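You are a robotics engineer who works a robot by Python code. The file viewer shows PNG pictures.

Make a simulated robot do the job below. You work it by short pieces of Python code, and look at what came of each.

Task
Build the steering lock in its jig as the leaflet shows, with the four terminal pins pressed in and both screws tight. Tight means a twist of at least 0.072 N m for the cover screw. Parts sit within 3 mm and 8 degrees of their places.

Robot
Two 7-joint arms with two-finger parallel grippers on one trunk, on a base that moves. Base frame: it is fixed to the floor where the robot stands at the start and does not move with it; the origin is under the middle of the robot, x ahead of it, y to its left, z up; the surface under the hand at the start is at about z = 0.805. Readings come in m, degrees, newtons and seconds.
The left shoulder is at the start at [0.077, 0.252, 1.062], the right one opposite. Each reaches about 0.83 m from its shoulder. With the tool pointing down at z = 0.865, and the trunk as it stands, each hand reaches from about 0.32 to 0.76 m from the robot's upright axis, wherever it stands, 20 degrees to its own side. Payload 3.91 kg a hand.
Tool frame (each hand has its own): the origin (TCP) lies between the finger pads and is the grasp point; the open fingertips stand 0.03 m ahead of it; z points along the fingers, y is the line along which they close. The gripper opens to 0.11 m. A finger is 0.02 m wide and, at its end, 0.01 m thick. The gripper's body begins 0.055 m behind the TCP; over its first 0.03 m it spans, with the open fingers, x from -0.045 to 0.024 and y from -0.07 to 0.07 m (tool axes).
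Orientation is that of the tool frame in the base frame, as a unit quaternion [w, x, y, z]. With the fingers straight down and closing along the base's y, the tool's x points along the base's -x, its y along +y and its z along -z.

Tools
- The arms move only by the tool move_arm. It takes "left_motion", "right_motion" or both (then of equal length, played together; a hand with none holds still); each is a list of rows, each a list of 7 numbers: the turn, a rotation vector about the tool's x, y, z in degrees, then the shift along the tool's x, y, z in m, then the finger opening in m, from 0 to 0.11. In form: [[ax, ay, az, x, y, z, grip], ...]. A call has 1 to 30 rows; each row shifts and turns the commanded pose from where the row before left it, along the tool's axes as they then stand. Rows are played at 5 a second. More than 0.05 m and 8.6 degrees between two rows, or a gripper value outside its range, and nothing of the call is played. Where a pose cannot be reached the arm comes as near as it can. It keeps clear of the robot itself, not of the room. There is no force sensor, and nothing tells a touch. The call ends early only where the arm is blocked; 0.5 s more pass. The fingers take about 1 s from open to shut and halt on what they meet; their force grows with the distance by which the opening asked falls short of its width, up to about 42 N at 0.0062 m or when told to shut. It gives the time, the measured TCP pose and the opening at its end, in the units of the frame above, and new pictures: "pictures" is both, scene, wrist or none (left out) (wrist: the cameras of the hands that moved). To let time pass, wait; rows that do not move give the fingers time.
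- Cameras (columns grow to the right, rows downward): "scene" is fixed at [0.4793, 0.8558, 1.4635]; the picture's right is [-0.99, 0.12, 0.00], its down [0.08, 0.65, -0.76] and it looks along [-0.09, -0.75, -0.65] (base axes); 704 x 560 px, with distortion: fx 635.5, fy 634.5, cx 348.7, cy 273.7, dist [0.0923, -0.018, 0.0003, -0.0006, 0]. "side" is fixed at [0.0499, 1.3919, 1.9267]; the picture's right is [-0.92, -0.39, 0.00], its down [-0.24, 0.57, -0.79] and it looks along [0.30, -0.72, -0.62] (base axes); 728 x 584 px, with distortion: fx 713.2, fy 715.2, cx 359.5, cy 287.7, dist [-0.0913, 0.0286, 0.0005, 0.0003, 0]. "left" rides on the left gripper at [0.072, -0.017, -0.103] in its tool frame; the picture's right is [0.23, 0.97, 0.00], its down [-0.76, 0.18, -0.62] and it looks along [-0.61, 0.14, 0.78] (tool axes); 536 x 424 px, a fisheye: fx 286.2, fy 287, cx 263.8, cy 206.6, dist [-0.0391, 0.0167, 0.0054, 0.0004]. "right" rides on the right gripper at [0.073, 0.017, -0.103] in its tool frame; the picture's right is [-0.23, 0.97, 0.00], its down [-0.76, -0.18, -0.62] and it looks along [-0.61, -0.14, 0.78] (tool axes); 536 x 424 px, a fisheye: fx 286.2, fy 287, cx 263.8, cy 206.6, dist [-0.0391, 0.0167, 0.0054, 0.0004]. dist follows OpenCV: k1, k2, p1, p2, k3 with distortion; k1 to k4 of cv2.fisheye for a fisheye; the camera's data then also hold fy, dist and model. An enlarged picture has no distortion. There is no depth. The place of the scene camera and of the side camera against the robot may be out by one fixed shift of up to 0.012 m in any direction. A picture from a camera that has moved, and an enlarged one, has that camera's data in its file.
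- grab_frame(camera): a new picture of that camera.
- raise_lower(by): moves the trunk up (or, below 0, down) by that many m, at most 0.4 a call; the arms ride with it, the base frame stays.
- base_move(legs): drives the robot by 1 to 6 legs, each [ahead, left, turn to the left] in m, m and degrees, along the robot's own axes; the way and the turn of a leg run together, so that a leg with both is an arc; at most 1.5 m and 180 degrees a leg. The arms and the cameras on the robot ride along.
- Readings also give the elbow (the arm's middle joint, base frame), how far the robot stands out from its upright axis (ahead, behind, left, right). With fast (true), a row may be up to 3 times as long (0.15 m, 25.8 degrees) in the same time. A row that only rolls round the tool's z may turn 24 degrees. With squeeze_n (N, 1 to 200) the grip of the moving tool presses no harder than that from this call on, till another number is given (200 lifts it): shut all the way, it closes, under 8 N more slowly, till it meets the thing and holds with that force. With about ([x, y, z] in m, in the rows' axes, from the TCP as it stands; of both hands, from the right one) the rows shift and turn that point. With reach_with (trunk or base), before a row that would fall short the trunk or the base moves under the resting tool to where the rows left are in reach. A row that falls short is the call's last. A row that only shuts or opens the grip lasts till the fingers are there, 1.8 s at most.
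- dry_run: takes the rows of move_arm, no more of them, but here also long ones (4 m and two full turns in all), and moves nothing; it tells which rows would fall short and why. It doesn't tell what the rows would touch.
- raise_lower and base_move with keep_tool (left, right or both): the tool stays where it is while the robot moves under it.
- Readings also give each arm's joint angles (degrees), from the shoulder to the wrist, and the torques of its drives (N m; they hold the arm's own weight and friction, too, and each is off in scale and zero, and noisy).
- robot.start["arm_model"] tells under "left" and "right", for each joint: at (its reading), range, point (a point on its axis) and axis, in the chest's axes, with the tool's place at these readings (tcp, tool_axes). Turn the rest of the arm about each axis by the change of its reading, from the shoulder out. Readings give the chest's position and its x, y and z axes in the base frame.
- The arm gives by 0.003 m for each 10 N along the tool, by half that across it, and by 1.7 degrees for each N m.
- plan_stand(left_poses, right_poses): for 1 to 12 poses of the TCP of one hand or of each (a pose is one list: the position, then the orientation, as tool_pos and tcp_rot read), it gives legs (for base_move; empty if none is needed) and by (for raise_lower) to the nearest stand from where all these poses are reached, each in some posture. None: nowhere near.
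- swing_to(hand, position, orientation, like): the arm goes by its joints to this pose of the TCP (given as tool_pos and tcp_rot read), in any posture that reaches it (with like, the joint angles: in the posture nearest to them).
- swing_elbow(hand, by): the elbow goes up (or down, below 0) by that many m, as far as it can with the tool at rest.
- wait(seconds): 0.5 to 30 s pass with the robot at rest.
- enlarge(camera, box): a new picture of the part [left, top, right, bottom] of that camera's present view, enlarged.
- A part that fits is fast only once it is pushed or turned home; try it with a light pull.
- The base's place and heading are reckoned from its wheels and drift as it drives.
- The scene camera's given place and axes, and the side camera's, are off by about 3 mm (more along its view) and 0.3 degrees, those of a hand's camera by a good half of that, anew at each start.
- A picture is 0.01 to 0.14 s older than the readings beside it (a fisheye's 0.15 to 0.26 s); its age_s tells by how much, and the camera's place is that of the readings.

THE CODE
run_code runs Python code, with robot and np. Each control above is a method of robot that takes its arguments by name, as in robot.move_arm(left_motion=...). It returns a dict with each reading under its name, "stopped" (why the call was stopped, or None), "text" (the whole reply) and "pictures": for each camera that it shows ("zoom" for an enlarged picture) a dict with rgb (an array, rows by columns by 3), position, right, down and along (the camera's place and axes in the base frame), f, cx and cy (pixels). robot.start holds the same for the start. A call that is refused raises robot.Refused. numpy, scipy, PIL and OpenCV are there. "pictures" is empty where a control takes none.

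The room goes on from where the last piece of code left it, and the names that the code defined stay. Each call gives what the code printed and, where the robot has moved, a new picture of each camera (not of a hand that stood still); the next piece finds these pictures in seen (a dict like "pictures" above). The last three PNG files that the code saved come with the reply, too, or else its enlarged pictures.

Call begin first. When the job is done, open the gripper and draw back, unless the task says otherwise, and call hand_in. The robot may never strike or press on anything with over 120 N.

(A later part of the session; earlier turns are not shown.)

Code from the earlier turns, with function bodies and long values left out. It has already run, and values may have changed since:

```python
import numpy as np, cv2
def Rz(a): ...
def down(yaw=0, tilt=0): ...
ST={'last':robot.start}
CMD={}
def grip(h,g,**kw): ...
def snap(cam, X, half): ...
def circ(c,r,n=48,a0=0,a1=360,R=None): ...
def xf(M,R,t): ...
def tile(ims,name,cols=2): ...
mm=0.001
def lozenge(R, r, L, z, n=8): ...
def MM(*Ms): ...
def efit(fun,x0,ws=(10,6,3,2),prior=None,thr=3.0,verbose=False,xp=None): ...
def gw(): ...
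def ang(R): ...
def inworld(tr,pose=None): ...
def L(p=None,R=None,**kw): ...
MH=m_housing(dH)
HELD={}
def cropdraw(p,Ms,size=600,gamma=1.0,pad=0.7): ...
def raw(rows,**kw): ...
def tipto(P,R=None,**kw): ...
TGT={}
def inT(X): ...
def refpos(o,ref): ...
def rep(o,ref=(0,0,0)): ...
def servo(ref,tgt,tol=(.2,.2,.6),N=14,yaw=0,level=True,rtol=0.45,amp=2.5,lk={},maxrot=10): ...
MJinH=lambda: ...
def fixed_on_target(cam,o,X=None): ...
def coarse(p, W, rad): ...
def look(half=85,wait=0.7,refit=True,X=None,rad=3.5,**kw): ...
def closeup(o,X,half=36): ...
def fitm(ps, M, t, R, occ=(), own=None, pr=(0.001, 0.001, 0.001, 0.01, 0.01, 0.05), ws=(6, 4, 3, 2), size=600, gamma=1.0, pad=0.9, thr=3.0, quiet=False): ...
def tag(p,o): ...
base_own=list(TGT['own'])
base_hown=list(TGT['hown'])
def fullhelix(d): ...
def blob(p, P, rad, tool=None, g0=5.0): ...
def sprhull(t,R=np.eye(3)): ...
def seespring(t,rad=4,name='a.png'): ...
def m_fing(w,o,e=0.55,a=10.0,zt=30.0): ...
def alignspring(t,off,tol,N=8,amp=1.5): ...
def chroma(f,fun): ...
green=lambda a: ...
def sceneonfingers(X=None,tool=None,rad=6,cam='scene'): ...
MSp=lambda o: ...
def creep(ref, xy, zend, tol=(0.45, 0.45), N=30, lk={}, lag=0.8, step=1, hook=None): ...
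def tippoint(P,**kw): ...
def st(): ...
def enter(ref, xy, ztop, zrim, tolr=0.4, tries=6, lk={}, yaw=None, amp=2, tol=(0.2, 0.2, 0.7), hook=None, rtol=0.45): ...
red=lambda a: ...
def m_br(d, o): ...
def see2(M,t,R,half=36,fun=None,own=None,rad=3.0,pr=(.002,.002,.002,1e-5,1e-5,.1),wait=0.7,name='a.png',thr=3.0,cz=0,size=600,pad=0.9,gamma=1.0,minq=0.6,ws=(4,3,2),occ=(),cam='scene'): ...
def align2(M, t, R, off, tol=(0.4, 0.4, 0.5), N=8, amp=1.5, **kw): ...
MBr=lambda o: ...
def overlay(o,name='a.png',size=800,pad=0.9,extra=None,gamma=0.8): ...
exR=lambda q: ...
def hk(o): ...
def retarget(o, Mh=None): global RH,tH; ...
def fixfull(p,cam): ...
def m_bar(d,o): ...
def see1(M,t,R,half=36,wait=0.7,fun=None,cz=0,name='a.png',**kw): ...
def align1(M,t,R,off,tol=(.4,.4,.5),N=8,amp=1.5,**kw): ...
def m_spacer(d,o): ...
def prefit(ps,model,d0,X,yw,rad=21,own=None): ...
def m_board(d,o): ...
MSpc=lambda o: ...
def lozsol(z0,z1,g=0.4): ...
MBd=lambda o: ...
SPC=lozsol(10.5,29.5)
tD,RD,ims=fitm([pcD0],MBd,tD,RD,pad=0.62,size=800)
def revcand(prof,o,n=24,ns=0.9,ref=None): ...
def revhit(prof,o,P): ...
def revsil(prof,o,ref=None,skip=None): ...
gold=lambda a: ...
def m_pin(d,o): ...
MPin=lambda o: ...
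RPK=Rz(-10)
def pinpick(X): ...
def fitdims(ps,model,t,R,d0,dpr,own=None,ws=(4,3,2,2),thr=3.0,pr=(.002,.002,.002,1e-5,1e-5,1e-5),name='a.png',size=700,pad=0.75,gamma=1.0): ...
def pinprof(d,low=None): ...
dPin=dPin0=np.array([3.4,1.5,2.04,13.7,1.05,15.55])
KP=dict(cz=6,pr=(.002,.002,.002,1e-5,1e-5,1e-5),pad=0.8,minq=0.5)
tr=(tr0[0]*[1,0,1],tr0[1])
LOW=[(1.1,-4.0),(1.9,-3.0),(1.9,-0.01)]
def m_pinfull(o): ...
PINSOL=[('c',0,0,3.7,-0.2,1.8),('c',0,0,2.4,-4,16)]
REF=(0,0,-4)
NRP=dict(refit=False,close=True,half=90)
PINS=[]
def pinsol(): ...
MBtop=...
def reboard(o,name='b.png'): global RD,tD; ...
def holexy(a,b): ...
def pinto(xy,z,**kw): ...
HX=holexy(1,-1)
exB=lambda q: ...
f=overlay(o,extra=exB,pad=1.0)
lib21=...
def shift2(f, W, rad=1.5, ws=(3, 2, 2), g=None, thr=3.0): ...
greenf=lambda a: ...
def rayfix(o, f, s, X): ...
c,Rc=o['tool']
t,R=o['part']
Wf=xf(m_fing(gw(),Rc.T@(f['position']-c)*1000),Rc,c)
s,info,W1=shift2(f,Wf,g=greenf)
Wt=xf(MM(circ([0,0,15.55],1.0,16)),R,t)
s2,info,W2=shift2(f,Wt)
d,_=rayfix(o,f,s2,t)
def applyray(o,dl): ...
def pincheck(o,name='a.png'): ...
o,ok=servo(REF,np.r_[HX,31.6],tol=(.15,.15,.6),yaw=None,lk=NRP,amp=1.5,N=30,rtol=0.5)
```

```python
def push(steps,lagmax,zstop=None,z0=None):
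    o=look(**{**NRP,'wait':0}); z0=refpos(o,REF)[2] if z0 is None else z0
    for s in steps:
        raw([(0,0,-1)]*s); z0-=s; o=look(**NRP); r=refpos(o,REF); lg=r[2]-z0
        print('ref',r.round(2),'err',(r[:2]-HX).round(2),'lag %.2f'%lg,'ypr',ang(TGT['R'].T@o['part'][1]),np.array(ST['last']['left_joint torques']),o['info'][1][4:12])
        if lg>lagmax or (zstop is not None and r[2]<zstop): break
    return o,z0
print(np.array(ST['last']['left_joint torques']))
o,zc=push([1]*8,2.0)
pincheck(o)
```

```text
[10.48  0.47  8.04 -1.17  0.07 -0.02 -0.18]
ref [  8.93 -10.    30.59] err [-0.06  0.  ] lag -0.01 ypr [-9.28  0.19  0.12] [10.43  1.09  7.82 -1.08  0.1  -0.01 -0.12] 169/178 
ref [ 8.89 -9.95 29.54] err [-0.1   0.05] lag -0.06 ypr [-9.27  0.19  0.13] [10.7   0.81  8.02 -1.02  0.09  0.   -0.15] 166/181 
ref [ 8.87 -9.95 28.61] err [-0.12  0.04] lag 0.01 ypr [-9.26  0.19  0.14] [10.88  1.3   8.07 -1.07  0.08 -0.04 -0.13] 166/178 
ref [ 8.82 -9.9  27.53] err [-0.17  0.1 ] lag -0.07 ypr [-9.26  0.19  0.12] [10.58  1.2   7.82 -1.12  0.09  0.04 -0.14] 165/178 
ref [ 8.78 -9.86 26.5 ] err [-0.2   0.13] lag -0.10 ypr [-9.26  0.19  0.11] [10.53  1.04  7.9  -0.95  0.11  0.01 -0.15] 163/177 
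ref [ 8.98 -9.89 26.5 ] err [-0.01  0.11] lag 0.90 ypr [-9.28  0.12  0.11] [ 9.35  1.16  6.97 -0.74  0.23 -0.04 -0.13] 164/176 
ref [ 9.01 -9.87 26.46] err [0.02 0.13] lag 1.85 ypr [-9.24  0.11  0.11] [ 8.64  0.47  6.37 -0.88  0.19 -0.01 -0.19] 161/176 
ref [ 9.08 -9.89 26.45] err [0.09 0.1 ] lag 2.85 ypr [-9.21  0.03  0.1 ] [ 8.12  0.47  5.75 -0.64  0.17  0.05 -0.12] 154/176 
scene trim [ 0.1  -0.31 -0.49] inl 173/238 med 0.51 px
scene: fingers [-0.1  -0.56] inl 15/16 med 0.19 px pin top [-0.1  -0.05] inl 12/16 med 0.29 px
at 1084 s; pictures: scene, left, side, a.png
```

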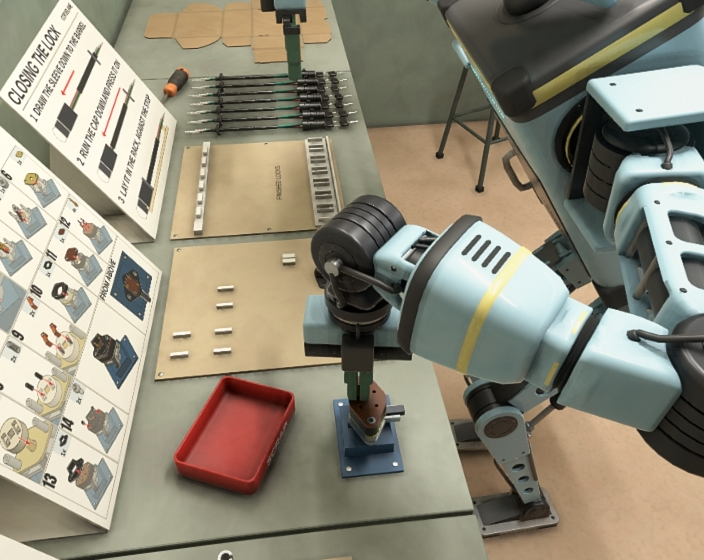

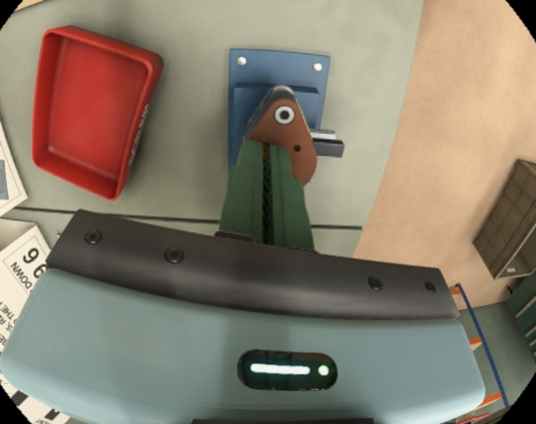

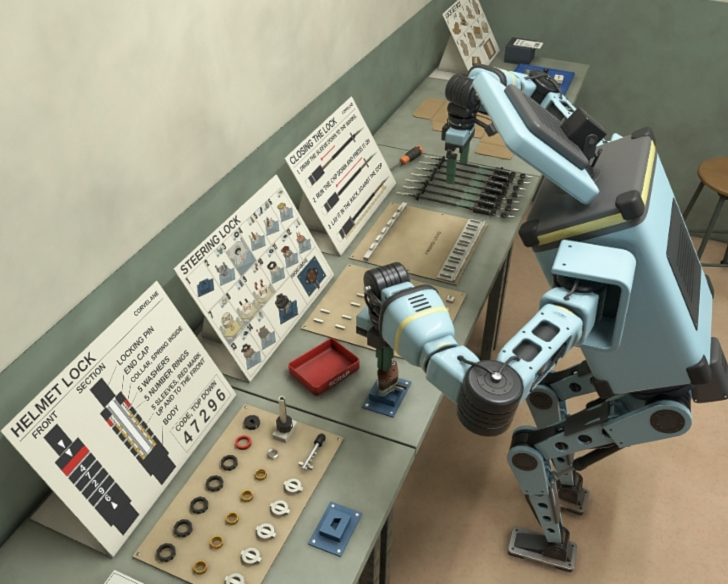

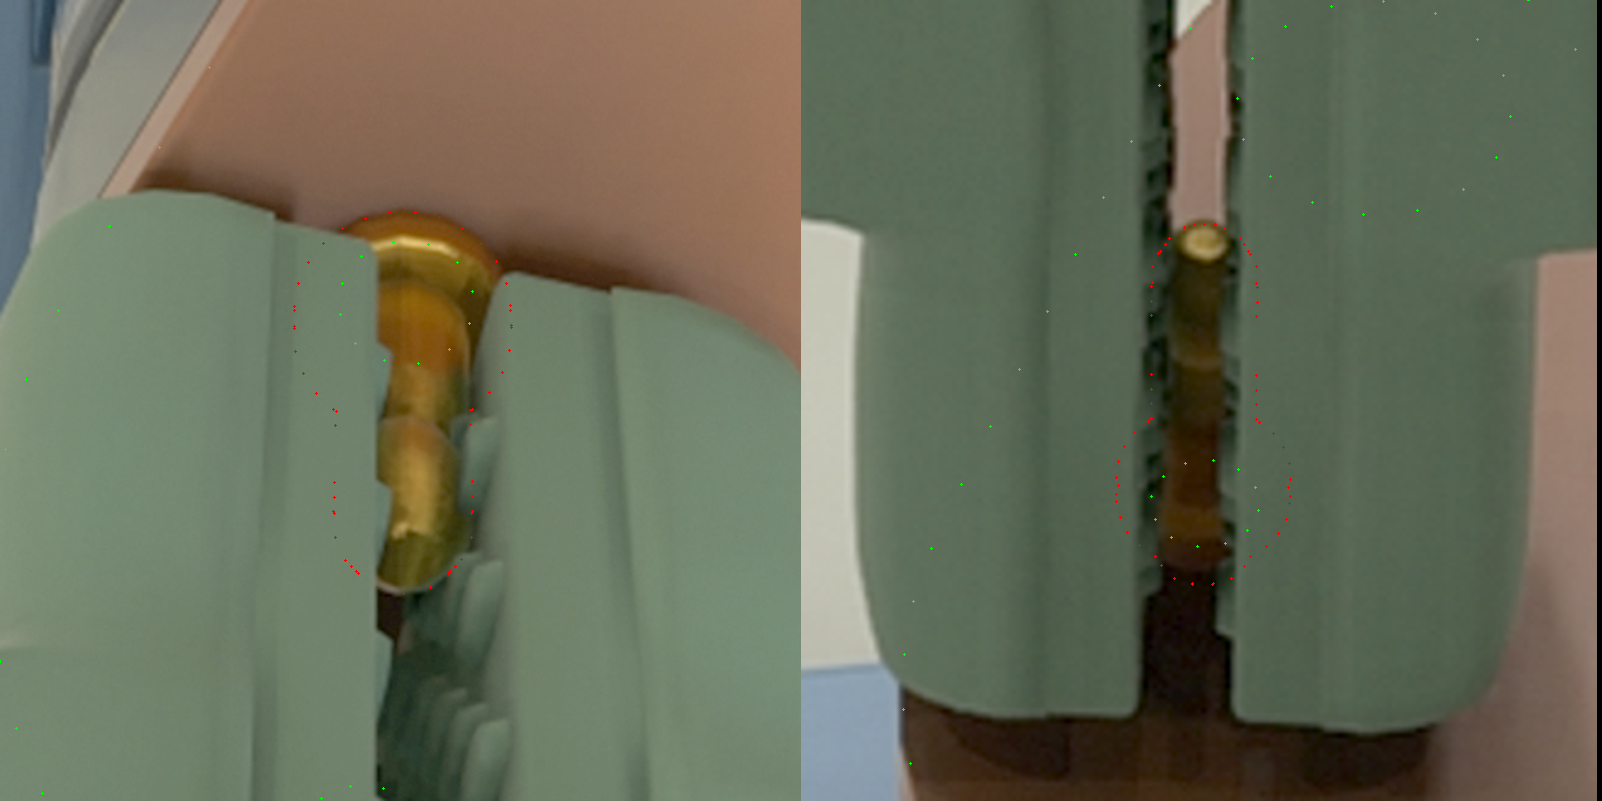

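```python
o,zc=push([1]*8,10.5,zstop=26.1,z0=zc)
pincheck(o)
```

```text
ref [ 9.17 -9.96 26.54] err [0.18 0.04] lag 3.94 ypr [-9.21 -0.06  0.08] [ 7.42  0.33  5.29 -0.64  0.11  0.07 -0.16] 153/176 
ref [ 9.23 -9.97 26.46] err [0.24 0.03] lag 4.86 ypr [-9.17 -0.13  0.05] [ 6.71  0.28  4.43 -0.58  0.13  0.1  -0.16] 151/176 
ref [ 9.12 -9.99 26.47] err [0.14 0.01] lag 5.87 ypr [-9.2  -0.22  0.04] [ 5.73  0.8   3.48 -0.52  0.34 -0.06 -0.15] 158/176 
ref [  9.26 -10.02  26.43] err [ 0.28 -0.02] lag 6.82 ypr [-9.12 -0.24  0.03] [ 5.18  0.08  2.9  -0.51  0.2   0.14 -0.19] 149/176 
ref [  9.24 -10.04  26.41] err [ 0.26 -0.05] lag 7.81 ypr [-9.14 -0.37 -0.01] [ 4.52  0.59  1.9  -0.43  0.33 -0.03 -0.15] 154/175 
ref [  9.32 -10.16  26.49] err [ 0.33 -0.16] lag 8.89 ypr [-9.14 -0.48 -0.11] [ 3.72  0.17  1.54 -0.02  0.44  0.21 -0.16] 149/177 
ref [  9.45 -10.24  26.56] err [ 0.46 -0.25] lag 9.95 ypr [-9.13 -0.45 -0.17] [ 3.29 -0.19  1.01 -0.73  0.13  0.34 -0.14] 139/176 
ref [  9.44 -10.28  26.57] err [ 0.46 -0.28] lag 10.97 ypr [-9.13 -0.47 -0.08] [ 3.17  0.28  1.01 -0.2   0.32  0.18 -0.16] 140/175 
scene trim [-0.05 -0.58 -1.06] inl 141/238 med 0.64 px
scene: fingers [-0.06 -0.42] inl 16/16 med 0.34 px pin top [0.04 0.08] inl 14/16 med 0.29 px
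at 1093 s; pictures: scene, side, a.png
```

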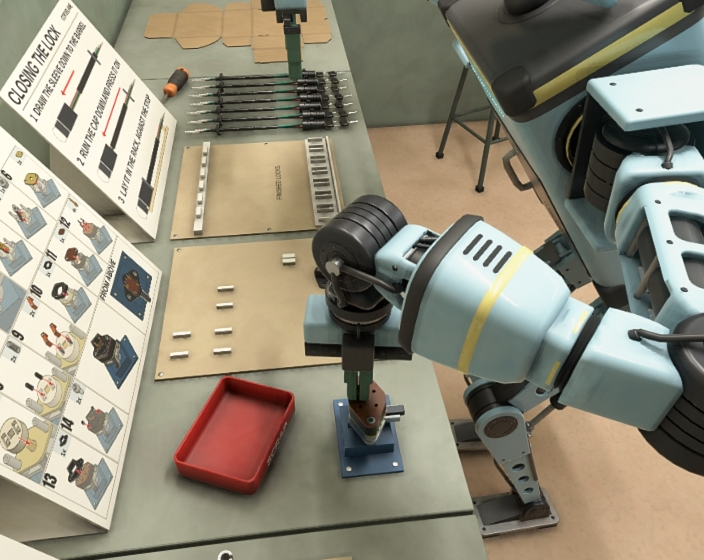

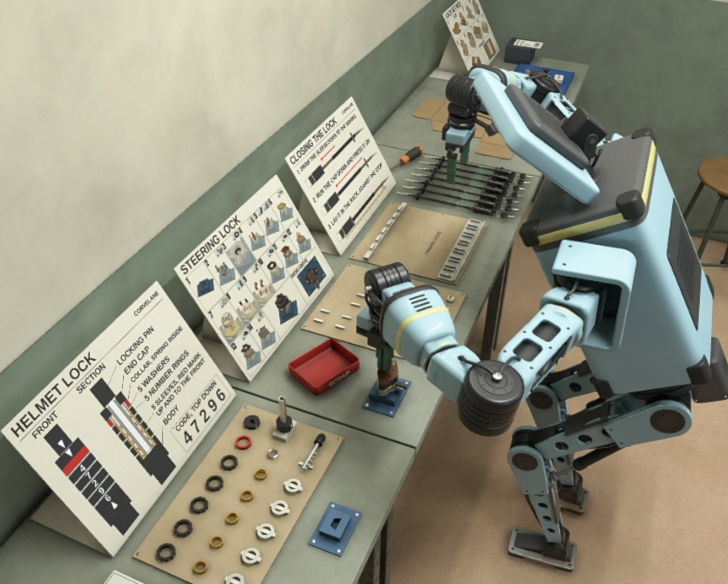

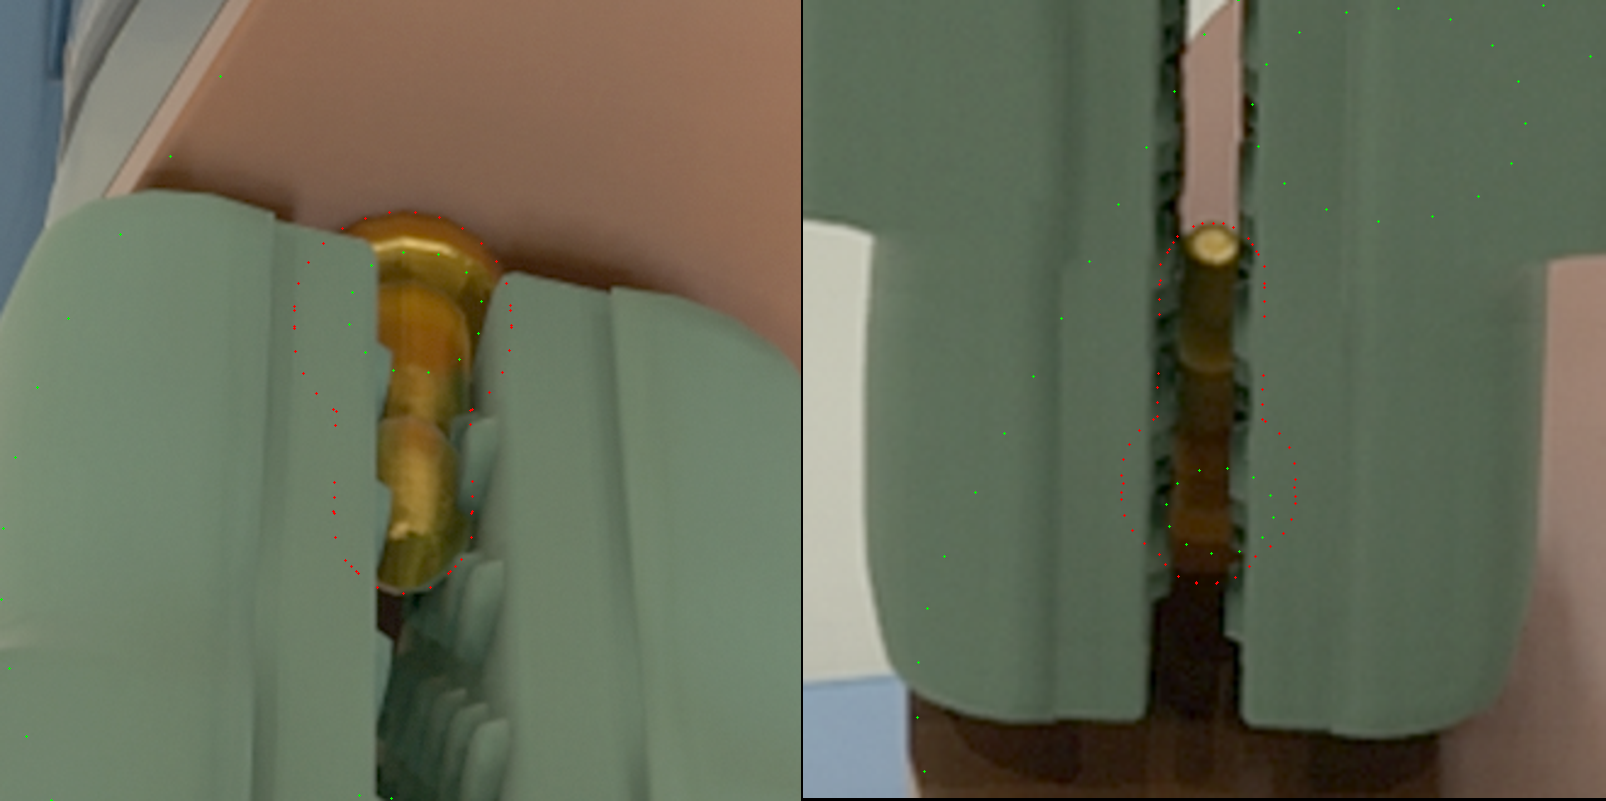

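```python
import inspect, glob, os
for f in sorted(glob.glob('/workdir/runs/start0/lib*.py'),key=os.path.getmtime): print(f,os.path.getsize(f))
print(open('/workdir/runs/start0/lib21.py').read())
print(zc, CMD)
import PIL.Image as _I
_I.fromarray(seen['scene']['rgb']).save('cur.png')
```

```text
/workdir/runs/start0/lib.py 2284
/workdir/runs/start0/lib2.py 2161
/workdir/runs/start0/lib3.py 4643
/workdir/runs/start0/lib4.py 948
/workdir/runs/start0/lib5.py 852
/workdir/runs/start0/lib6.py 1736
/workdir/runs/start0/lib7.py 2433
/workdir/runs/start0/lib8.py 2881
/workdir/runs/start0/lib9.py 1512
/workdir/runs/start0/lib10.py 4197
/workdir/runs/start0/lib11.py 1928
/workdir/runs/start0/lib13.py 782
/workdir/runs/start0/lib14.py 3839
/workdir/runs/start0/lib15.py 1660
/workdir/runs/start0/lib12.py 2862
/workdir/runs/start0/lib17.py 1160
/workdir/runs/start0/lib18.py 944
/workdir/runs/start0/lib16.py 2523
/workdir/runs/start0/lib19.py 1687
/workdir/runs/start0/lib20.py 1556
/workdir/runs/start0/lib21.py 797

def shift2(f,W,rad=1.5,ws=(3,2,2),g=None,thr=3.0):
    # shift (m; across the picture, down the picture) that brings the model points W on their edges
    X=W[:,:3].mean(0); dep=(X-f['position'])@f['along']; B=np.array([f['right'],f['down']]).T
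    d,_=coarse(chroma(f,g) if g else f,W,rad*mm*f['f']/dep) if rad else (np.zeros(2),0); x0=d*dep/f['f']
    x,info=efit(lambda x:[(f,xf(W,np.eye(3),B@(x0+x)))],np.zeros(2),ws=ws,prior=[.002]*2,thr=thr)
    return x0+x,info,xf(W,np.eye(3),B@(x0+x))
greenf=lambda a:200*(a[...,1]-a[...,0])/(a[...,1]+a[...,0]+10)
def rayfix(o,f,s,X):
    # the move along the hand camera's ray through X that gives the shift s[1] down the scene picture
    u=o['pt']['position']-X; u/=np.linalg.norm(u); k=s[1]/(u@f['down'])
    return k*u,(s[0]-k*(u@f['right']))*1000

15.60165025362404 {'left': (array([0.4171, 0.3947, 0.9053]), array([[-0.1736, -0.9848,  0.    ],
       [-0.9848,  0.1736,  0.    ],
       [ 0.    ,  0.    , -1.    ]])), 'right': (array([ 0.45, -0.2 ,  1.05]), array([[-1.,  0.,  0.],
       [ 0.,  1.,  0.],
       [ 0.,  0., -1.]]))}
at 1093 s; pictures: cur.png
```

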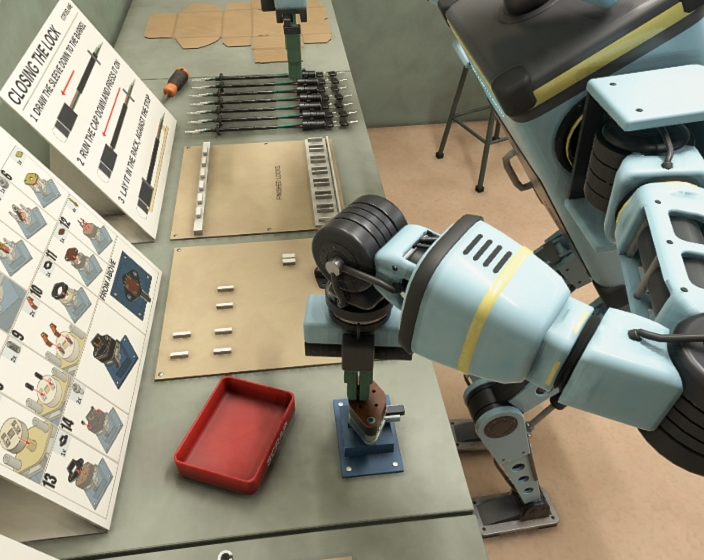

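```python
print(gw())
z0=zc
for s in [4,4,2,1]:
    raw([(0,0,1)]*s); z0+=s; o=look(**NRP); r=refpos(o,REF)
    print('cmd %.1f'%z0,'ref',r.round(2),'err',(r[:2]-HX).round(2),'lag %.2f'%(r[2]-z0),np.array(ST['last']['left_joint torques']),o['info'][1])
zc=z0
s2=pincheck(o)
```

```text
0.0023
cmd 19.6 ref [  9.37 -10.2   26.43] err [ 0.38 -0.2 ] lag 6.83 [ 5.46  0.06  3.07 -0.67  0.12  0.23 -0.17] inl 145/178 med 0.36 px
cmd 23.6 ref [  9.03 -10.15  26.45] err [ 0.05 -0.15] lag 2.85 [ 7.97  1.08  5.6  -0.64  0.22 -0.1  -0.14] inl 146/178 med 0.39 px
cmd 25.6 ref [ 8.96 -9.92 26.51] err [-0.02  0.08] lag 0.91 [10.2   0.43  7.87 -1.06  0.09  0.03 -0.15] inl 156/178 med 0.27 px
cmd 26.6 ref [ 9.   -9.93 26.47] err [0.01 0.06] lag -0.13 [10.52  0.98  7.87 -0.89  0.04  0.01 -0.14] inl 162/178 med 0.28 px
scene trim [-0.01 -0.64 -0.89] inl 188/238 med 0.49 px
scene: fingers [ 0.08 -0.61] inl 15/16 med 0.27 px pin top [ 0.13 -0.09] inl 12/16 med 0.27 px
at 1099 s; pictures: scene, side, a.png
```

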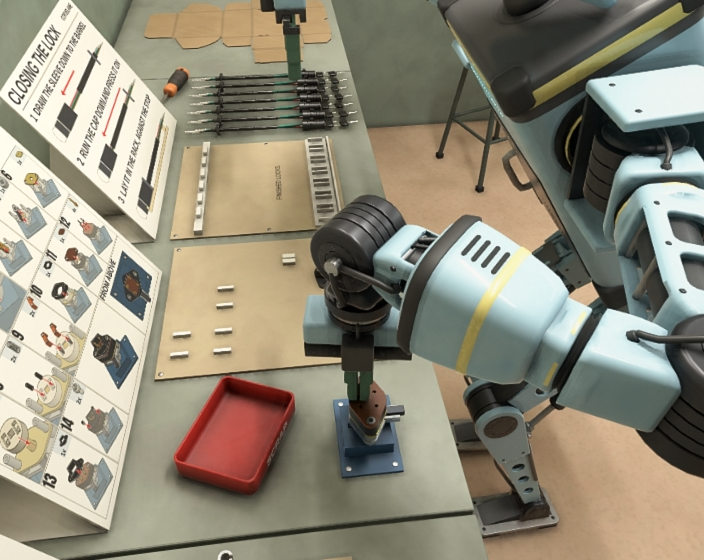

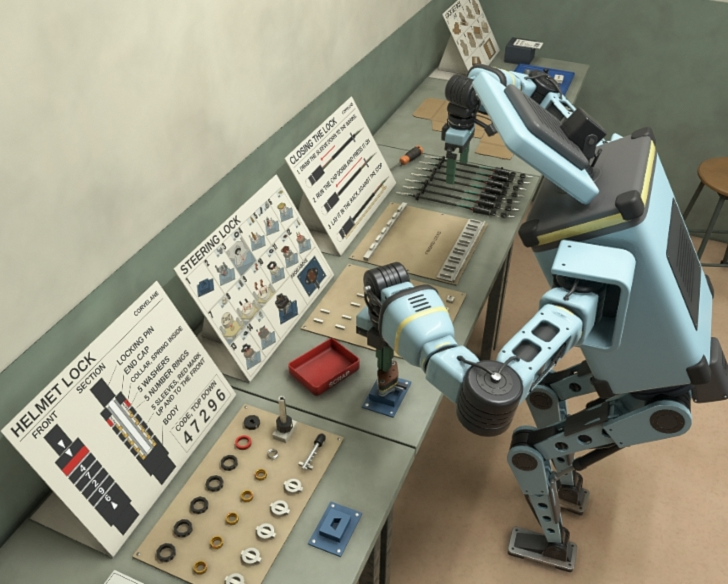

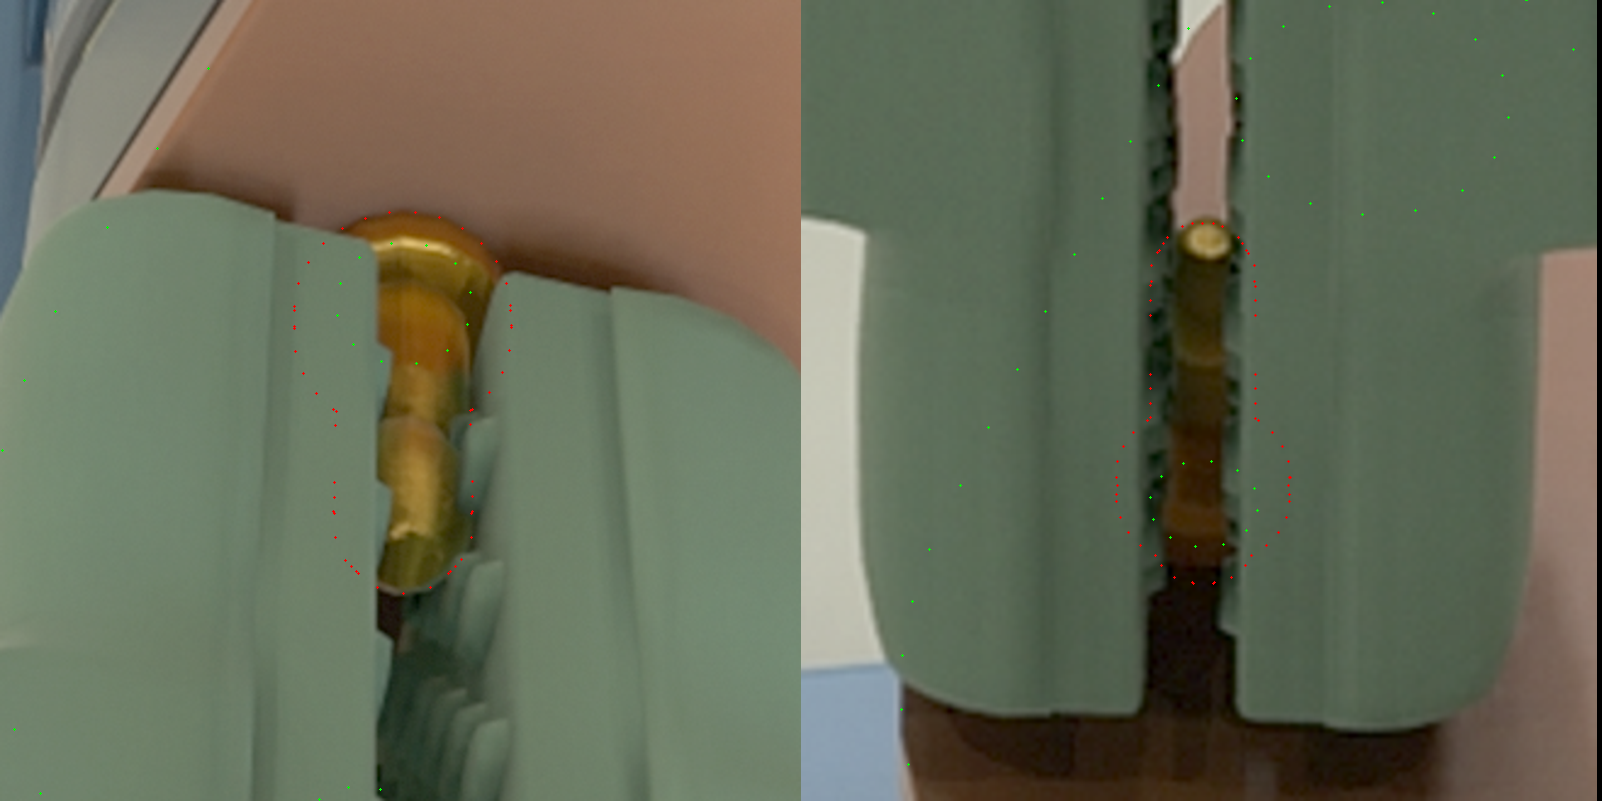

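```python
def scz(): return snap('scene',tD,40)
fa=scz(); o0=look(**{**NRP,'wait':0})
raw([(0,0,1)]); o1=look(**NRP); fb=scz()
print(refpos(o0,REF).round(2),refpos(o1,REF).round(2),o1['info'])
A=fa['rgb'].astype(float);B=fb['rgb'].astype(float)
D=np.clip(128+(B-A)*2,0,255).astype(np.uint8)
_I.fromarray(np.hstack([fa['rgb'],fb['rgb'],D])).resize((1950,int(1950*A.shape[0]/A.shape[1]/3))).save('a.png'); print(A.shape)
```

```text
[ 9.   -9.91 26.44] [ 9.04 -9.98 27.56] ('', 'inl 139/178 med 0.26 px')
(563, 704, 3)
at 1100 s; pictures: scene, side, a.png
```

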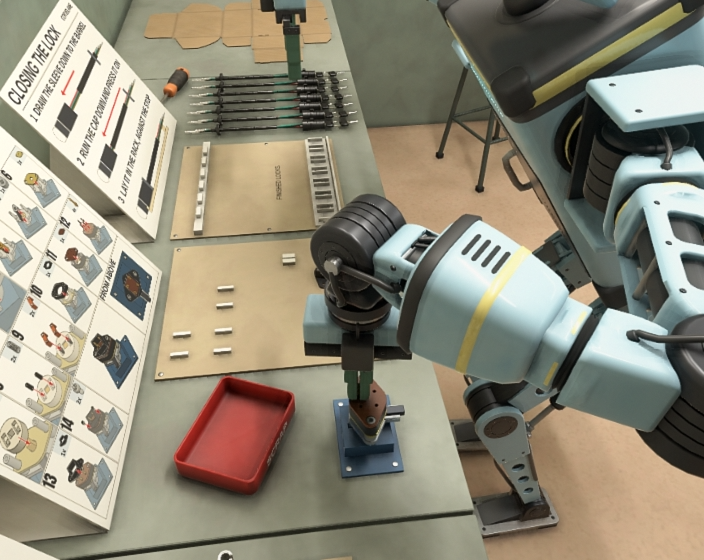

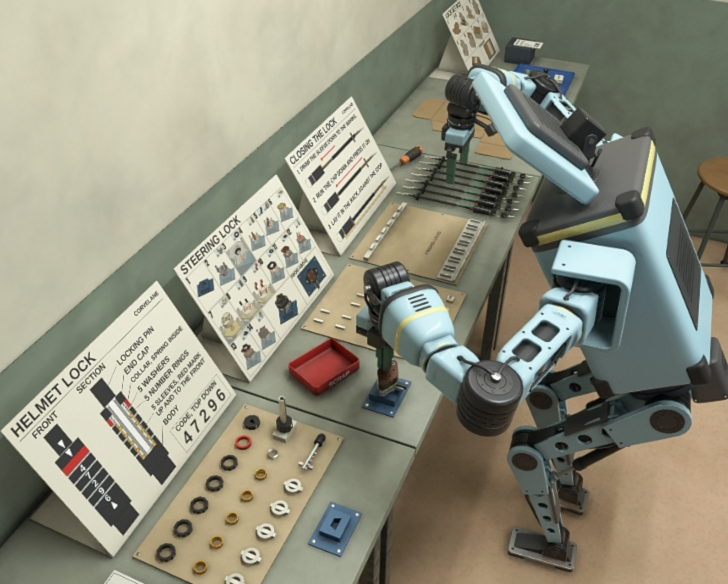

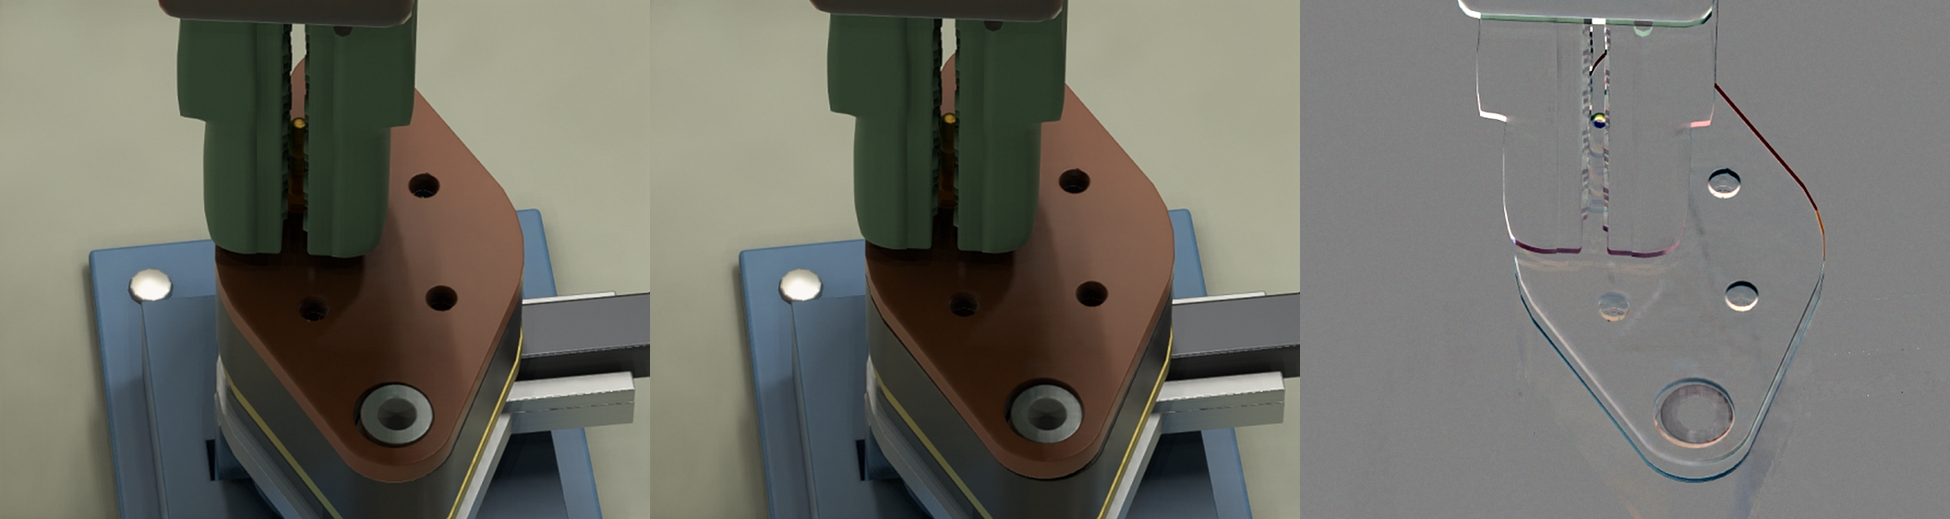

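```python
raw([(0,0,-1)]*2); o=look(**NRP); print(refpos(o,REF).round(2))
raw([(0,0,1)]); o=look(**NRP); print(refpos(o,REF).round(2))
grip('left',0.0065); print('opening',gw())
o=look(**NRP); PINS.append(tuple(HX)); HELD.clear()
rep(o)
raw([(0,0,2)]*2+[(0,0,4)]*5)
TGT['own']=base_own+SPC+pinsol(); TGT['hown']=base_hown+SPC+pinsol()
grip('left',0.03)
o=look(half=90); rep(o)
reboard(o)
pc=tag(closeup(o,tD,66),o); f,Wt=fixed_on_target('scene',o); tag(f,o)
t,R,ims=fitm([pc,f],MPin,TGT['t']+TGT['R']@np.r_[PINS[0],30]*mm,TGT['R'],pr=(.002,.002,.002,.03,.03,1e-5),pad=1.2); tile(ims,'a.png')
```

```text
[ 9.02 -9.99 26.4 ]
[  8.96 -10.02  26.45]
left t 1102.6 pos [0.4168 0.3952 0.9044] yaw/tilt/roll [79.86 -0.01  0.16] grip 0.0065 meas-cmd mm [ 0.1  0.3 -0.7] rot [ 0.01  0.16 -0.14]
opening 0.0065
tip [ 9.82 -4.54 35.66] ('', 'inl 149/170 med 0.29 px')
left t 1105.6 pos [0.4169 0.3941 0.9282] yaw/tilt/roll [79.86 -0.01  0.16] grip 0.0296 meas-cmd mm [ 0.2 -0.8 -1. ] rot [ 0.01  0.16 -0.14]
tip [ 9.36 -5.42 59.94] ('', 'inl 233/284 med 0.28 px')
housing in jig [-0.16 -0.04 17.1 ] [-0.56  0.    0.  ] inl 159/169 med 0.17 px
scene trim [ 0.18 -0.27 -0.5 ] inl 144/199 med 0.26 px
fitm at [ 0.02  0.06 30.1 ] ypr [-0.8 -0.   0. ] inl 206/241 med 0.34 px [115, 126]
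scene trim [ 0.15 -0.31 -0.56] inl 254/324 med 0.28 px
fitm at [  8.92 -10.03  30.39] ypr [ 0.   -0.22 -0.74] inl 95/114 med 0.30 px [53, 61]
at 1106 s; pictures: scene, left, side, b.png, a.png
```

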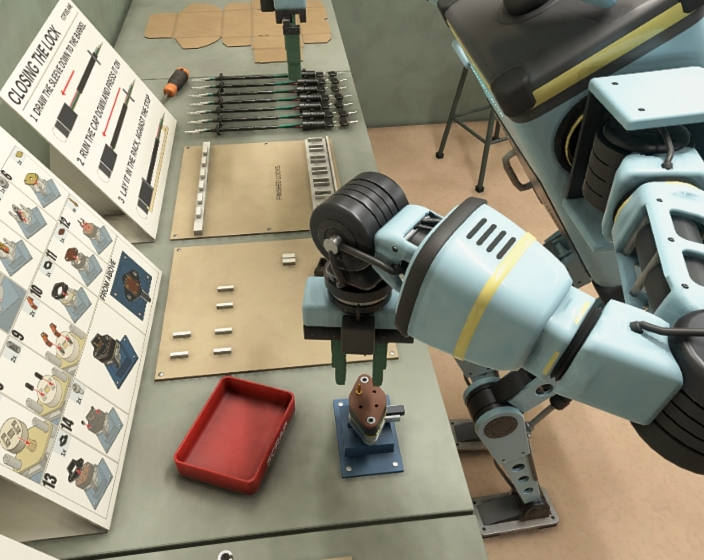

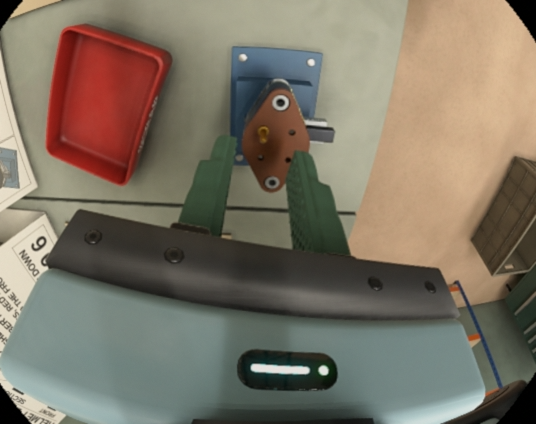

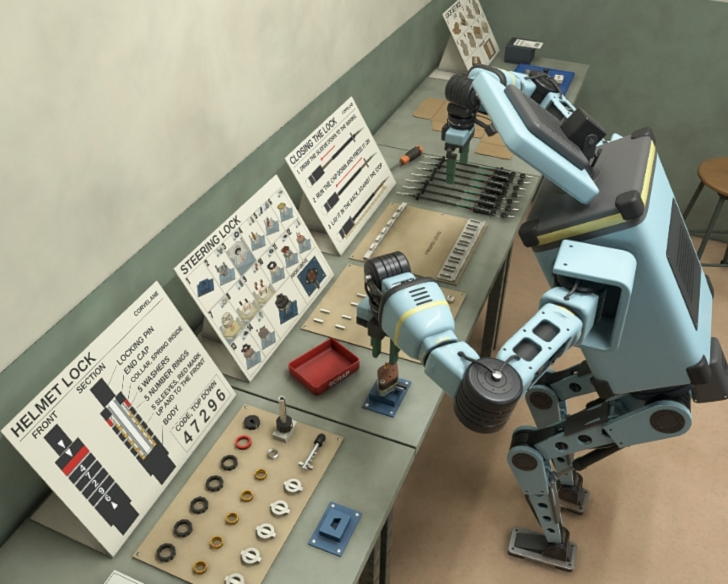

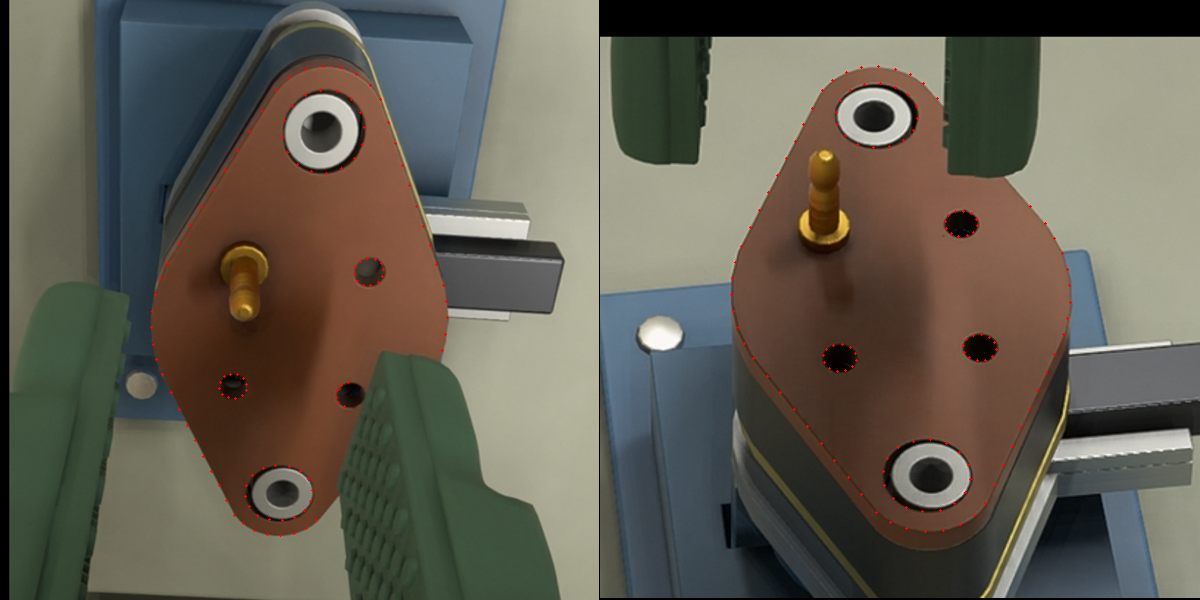

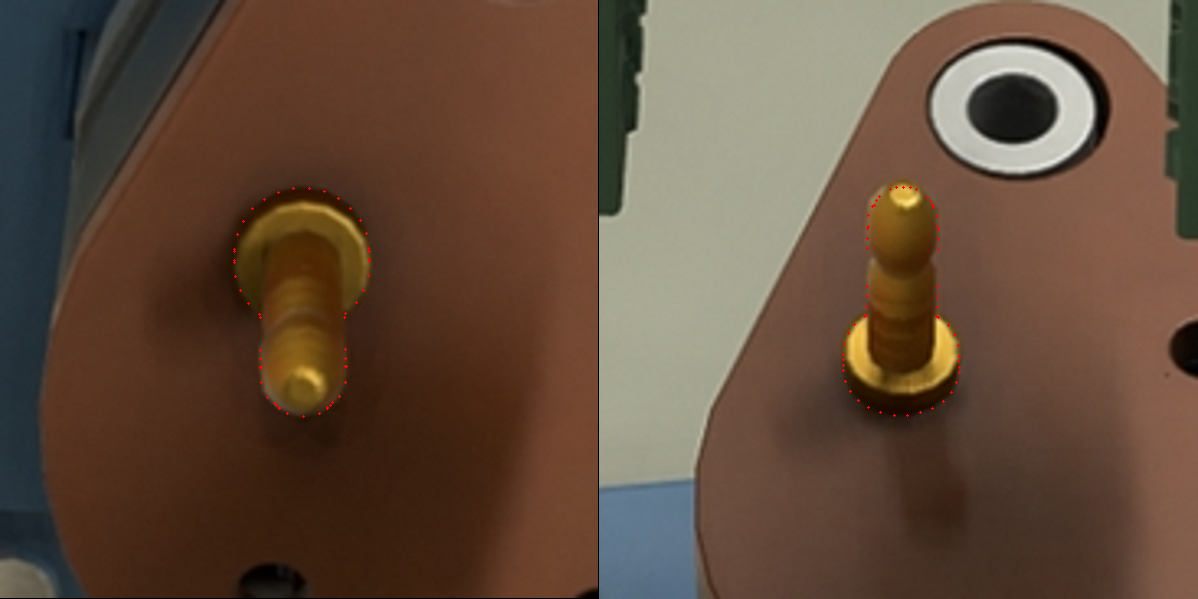

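```python
def gopin(X,yaw=80):
    c,Rc=CMD['left']; L([c[0],c[1],0.94],Rc,quiet=True,g=0.014)
    R=down(yaw); P=np.array(X)+RPK@np.array([0,5,34])*mm
    L([P[0],P[1],0.94],R,quiet=True)
    tipto(P,R,step=0.012)
    print(ST['last']['left_joint angles'])
X2=np.array([0.3763,0.2159,0.811])
gopin(X2)
t,R,ps=see2(MPin,X2,RPK,rad=4,**KP)
```

```text
left t 1110.4 pos [0.3761 0.2202 0.8743] yaw/tilt/roll [79.86 -0.1   0.23] grip 0.0135 meas-cmd mm [-1.1 -0.6 -0.7] rot [-0.06  0.25 -0.14]
[116.4, 56.6, -83.2, 134.7, 89.2, -93.7, 157.8]
part [0.376  0.2161 0.8109] ypr [-10.  -0.  -0.] tip-part [ 1.17  4.68 34.09] inl 92/115 med 0.39 px [53, 62] fingers 12/16
at 1111 s; pictures: scene, left, side, a.png
```

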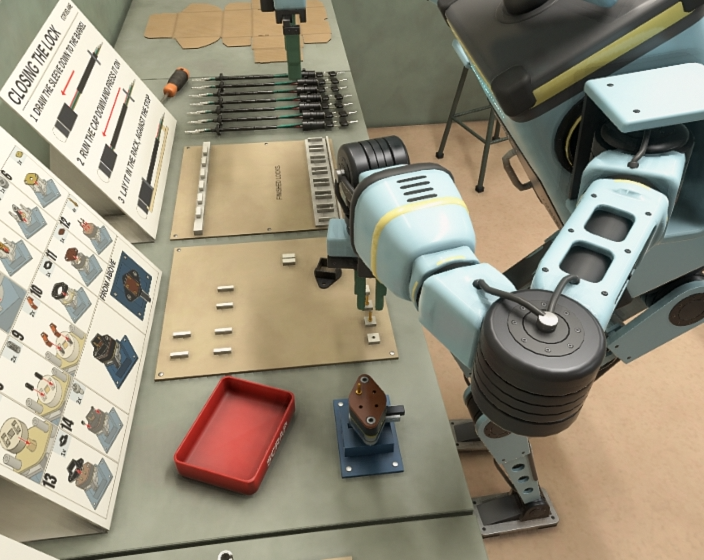

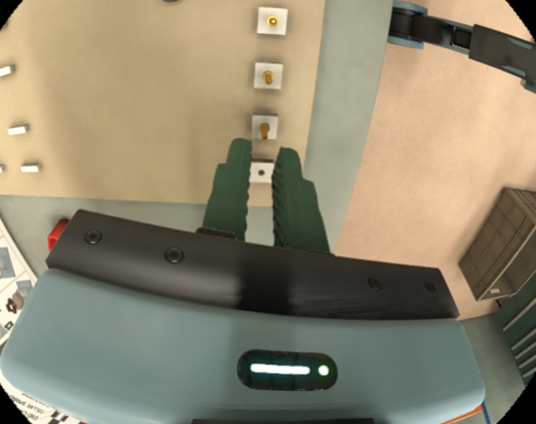

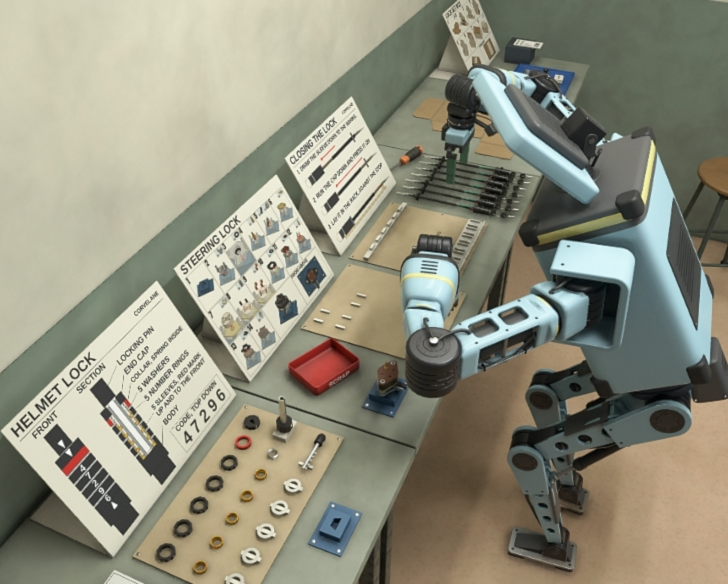

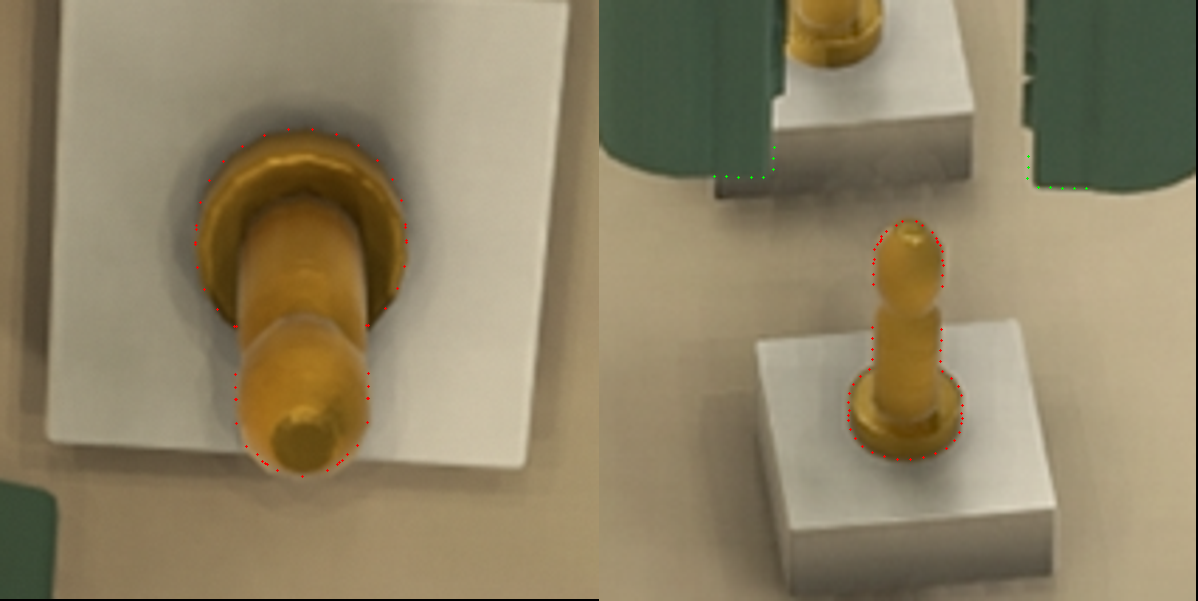

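```python
t,R,ps=pinpick(t)
tP,RP=t,R
```

```text
part [0.376  0.2161 0.8109] ypr [-10.  -0.   0.] tip-part [ 1.2   4.72 34.14] inl 93/115 med 0.39 px [53, 62] fingers 12/16 
left t 1113.1 pos [0.3763 0.2211 0.8592] yaw/tilt/roll [79.86 -0.01  0.16] grip 0.0092 meas-cmd mm [-0.5  0.1 -1.2] rot [ 0.01  0.16 -0.14]
part [0.3755 0.2157 0.8111] ypr [-10.  -0.  -0.] tip-part [ 1.35  5.34 19.25] inl 88/115 med 0.51 px [53, 62] fingers 13/16 
part [0.3764 0.2164 0.8115] ypr [-10.  -0.  -0.] tip-part [0.46 4.63 5.9 ] inl 86/106 med 0.50 px [44, 62] fingers 14/16 
part [0.3754 0.2155 0.8116] ypr [-10.  -0.  -0.] tip-part [1.65 5.53 6.06] inl 96/115 med 0.42 px [53, 62] fingers 12/16 
part [0.3762 0.2155 0.8117] ypr [-10.  -0.  -0.] tip-part [0.41 5.18 6.23] inl 86/106 med 0.42 px [44, 62] fingers 13/16 
part [0.3765 0.2155 0.8117] ypr [-10.  -0.  -0.] tip-part [0.4  5.18 6.21] inl 85/105 med 0.49 px [43, 62] fingers 16/16 
part [0.3757 0.2156 0.8117] ypr [-10.  -0.  -0.] tip-part [1.4  5.01 6.23] inl 93/115 med 0.37 px [53, 62] fingers 14/16 
part [0.3761 0.2156 0.8117] ypr [-10.  -0.  -0.] tip-part [0.79 5.03 6.22] inl 91/107 med 0.48 px [45, 62] fingers 13/16 
part [0.3761 0.2156 0.8117] ypr [-10.    -0.37  -0.29] tip-part [0.78 5.07 6.18] inl 93/108 med 0.40 px [46, 62] fingers 13/16
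at 1123 s; pictures: scene, left, side, a.png
```

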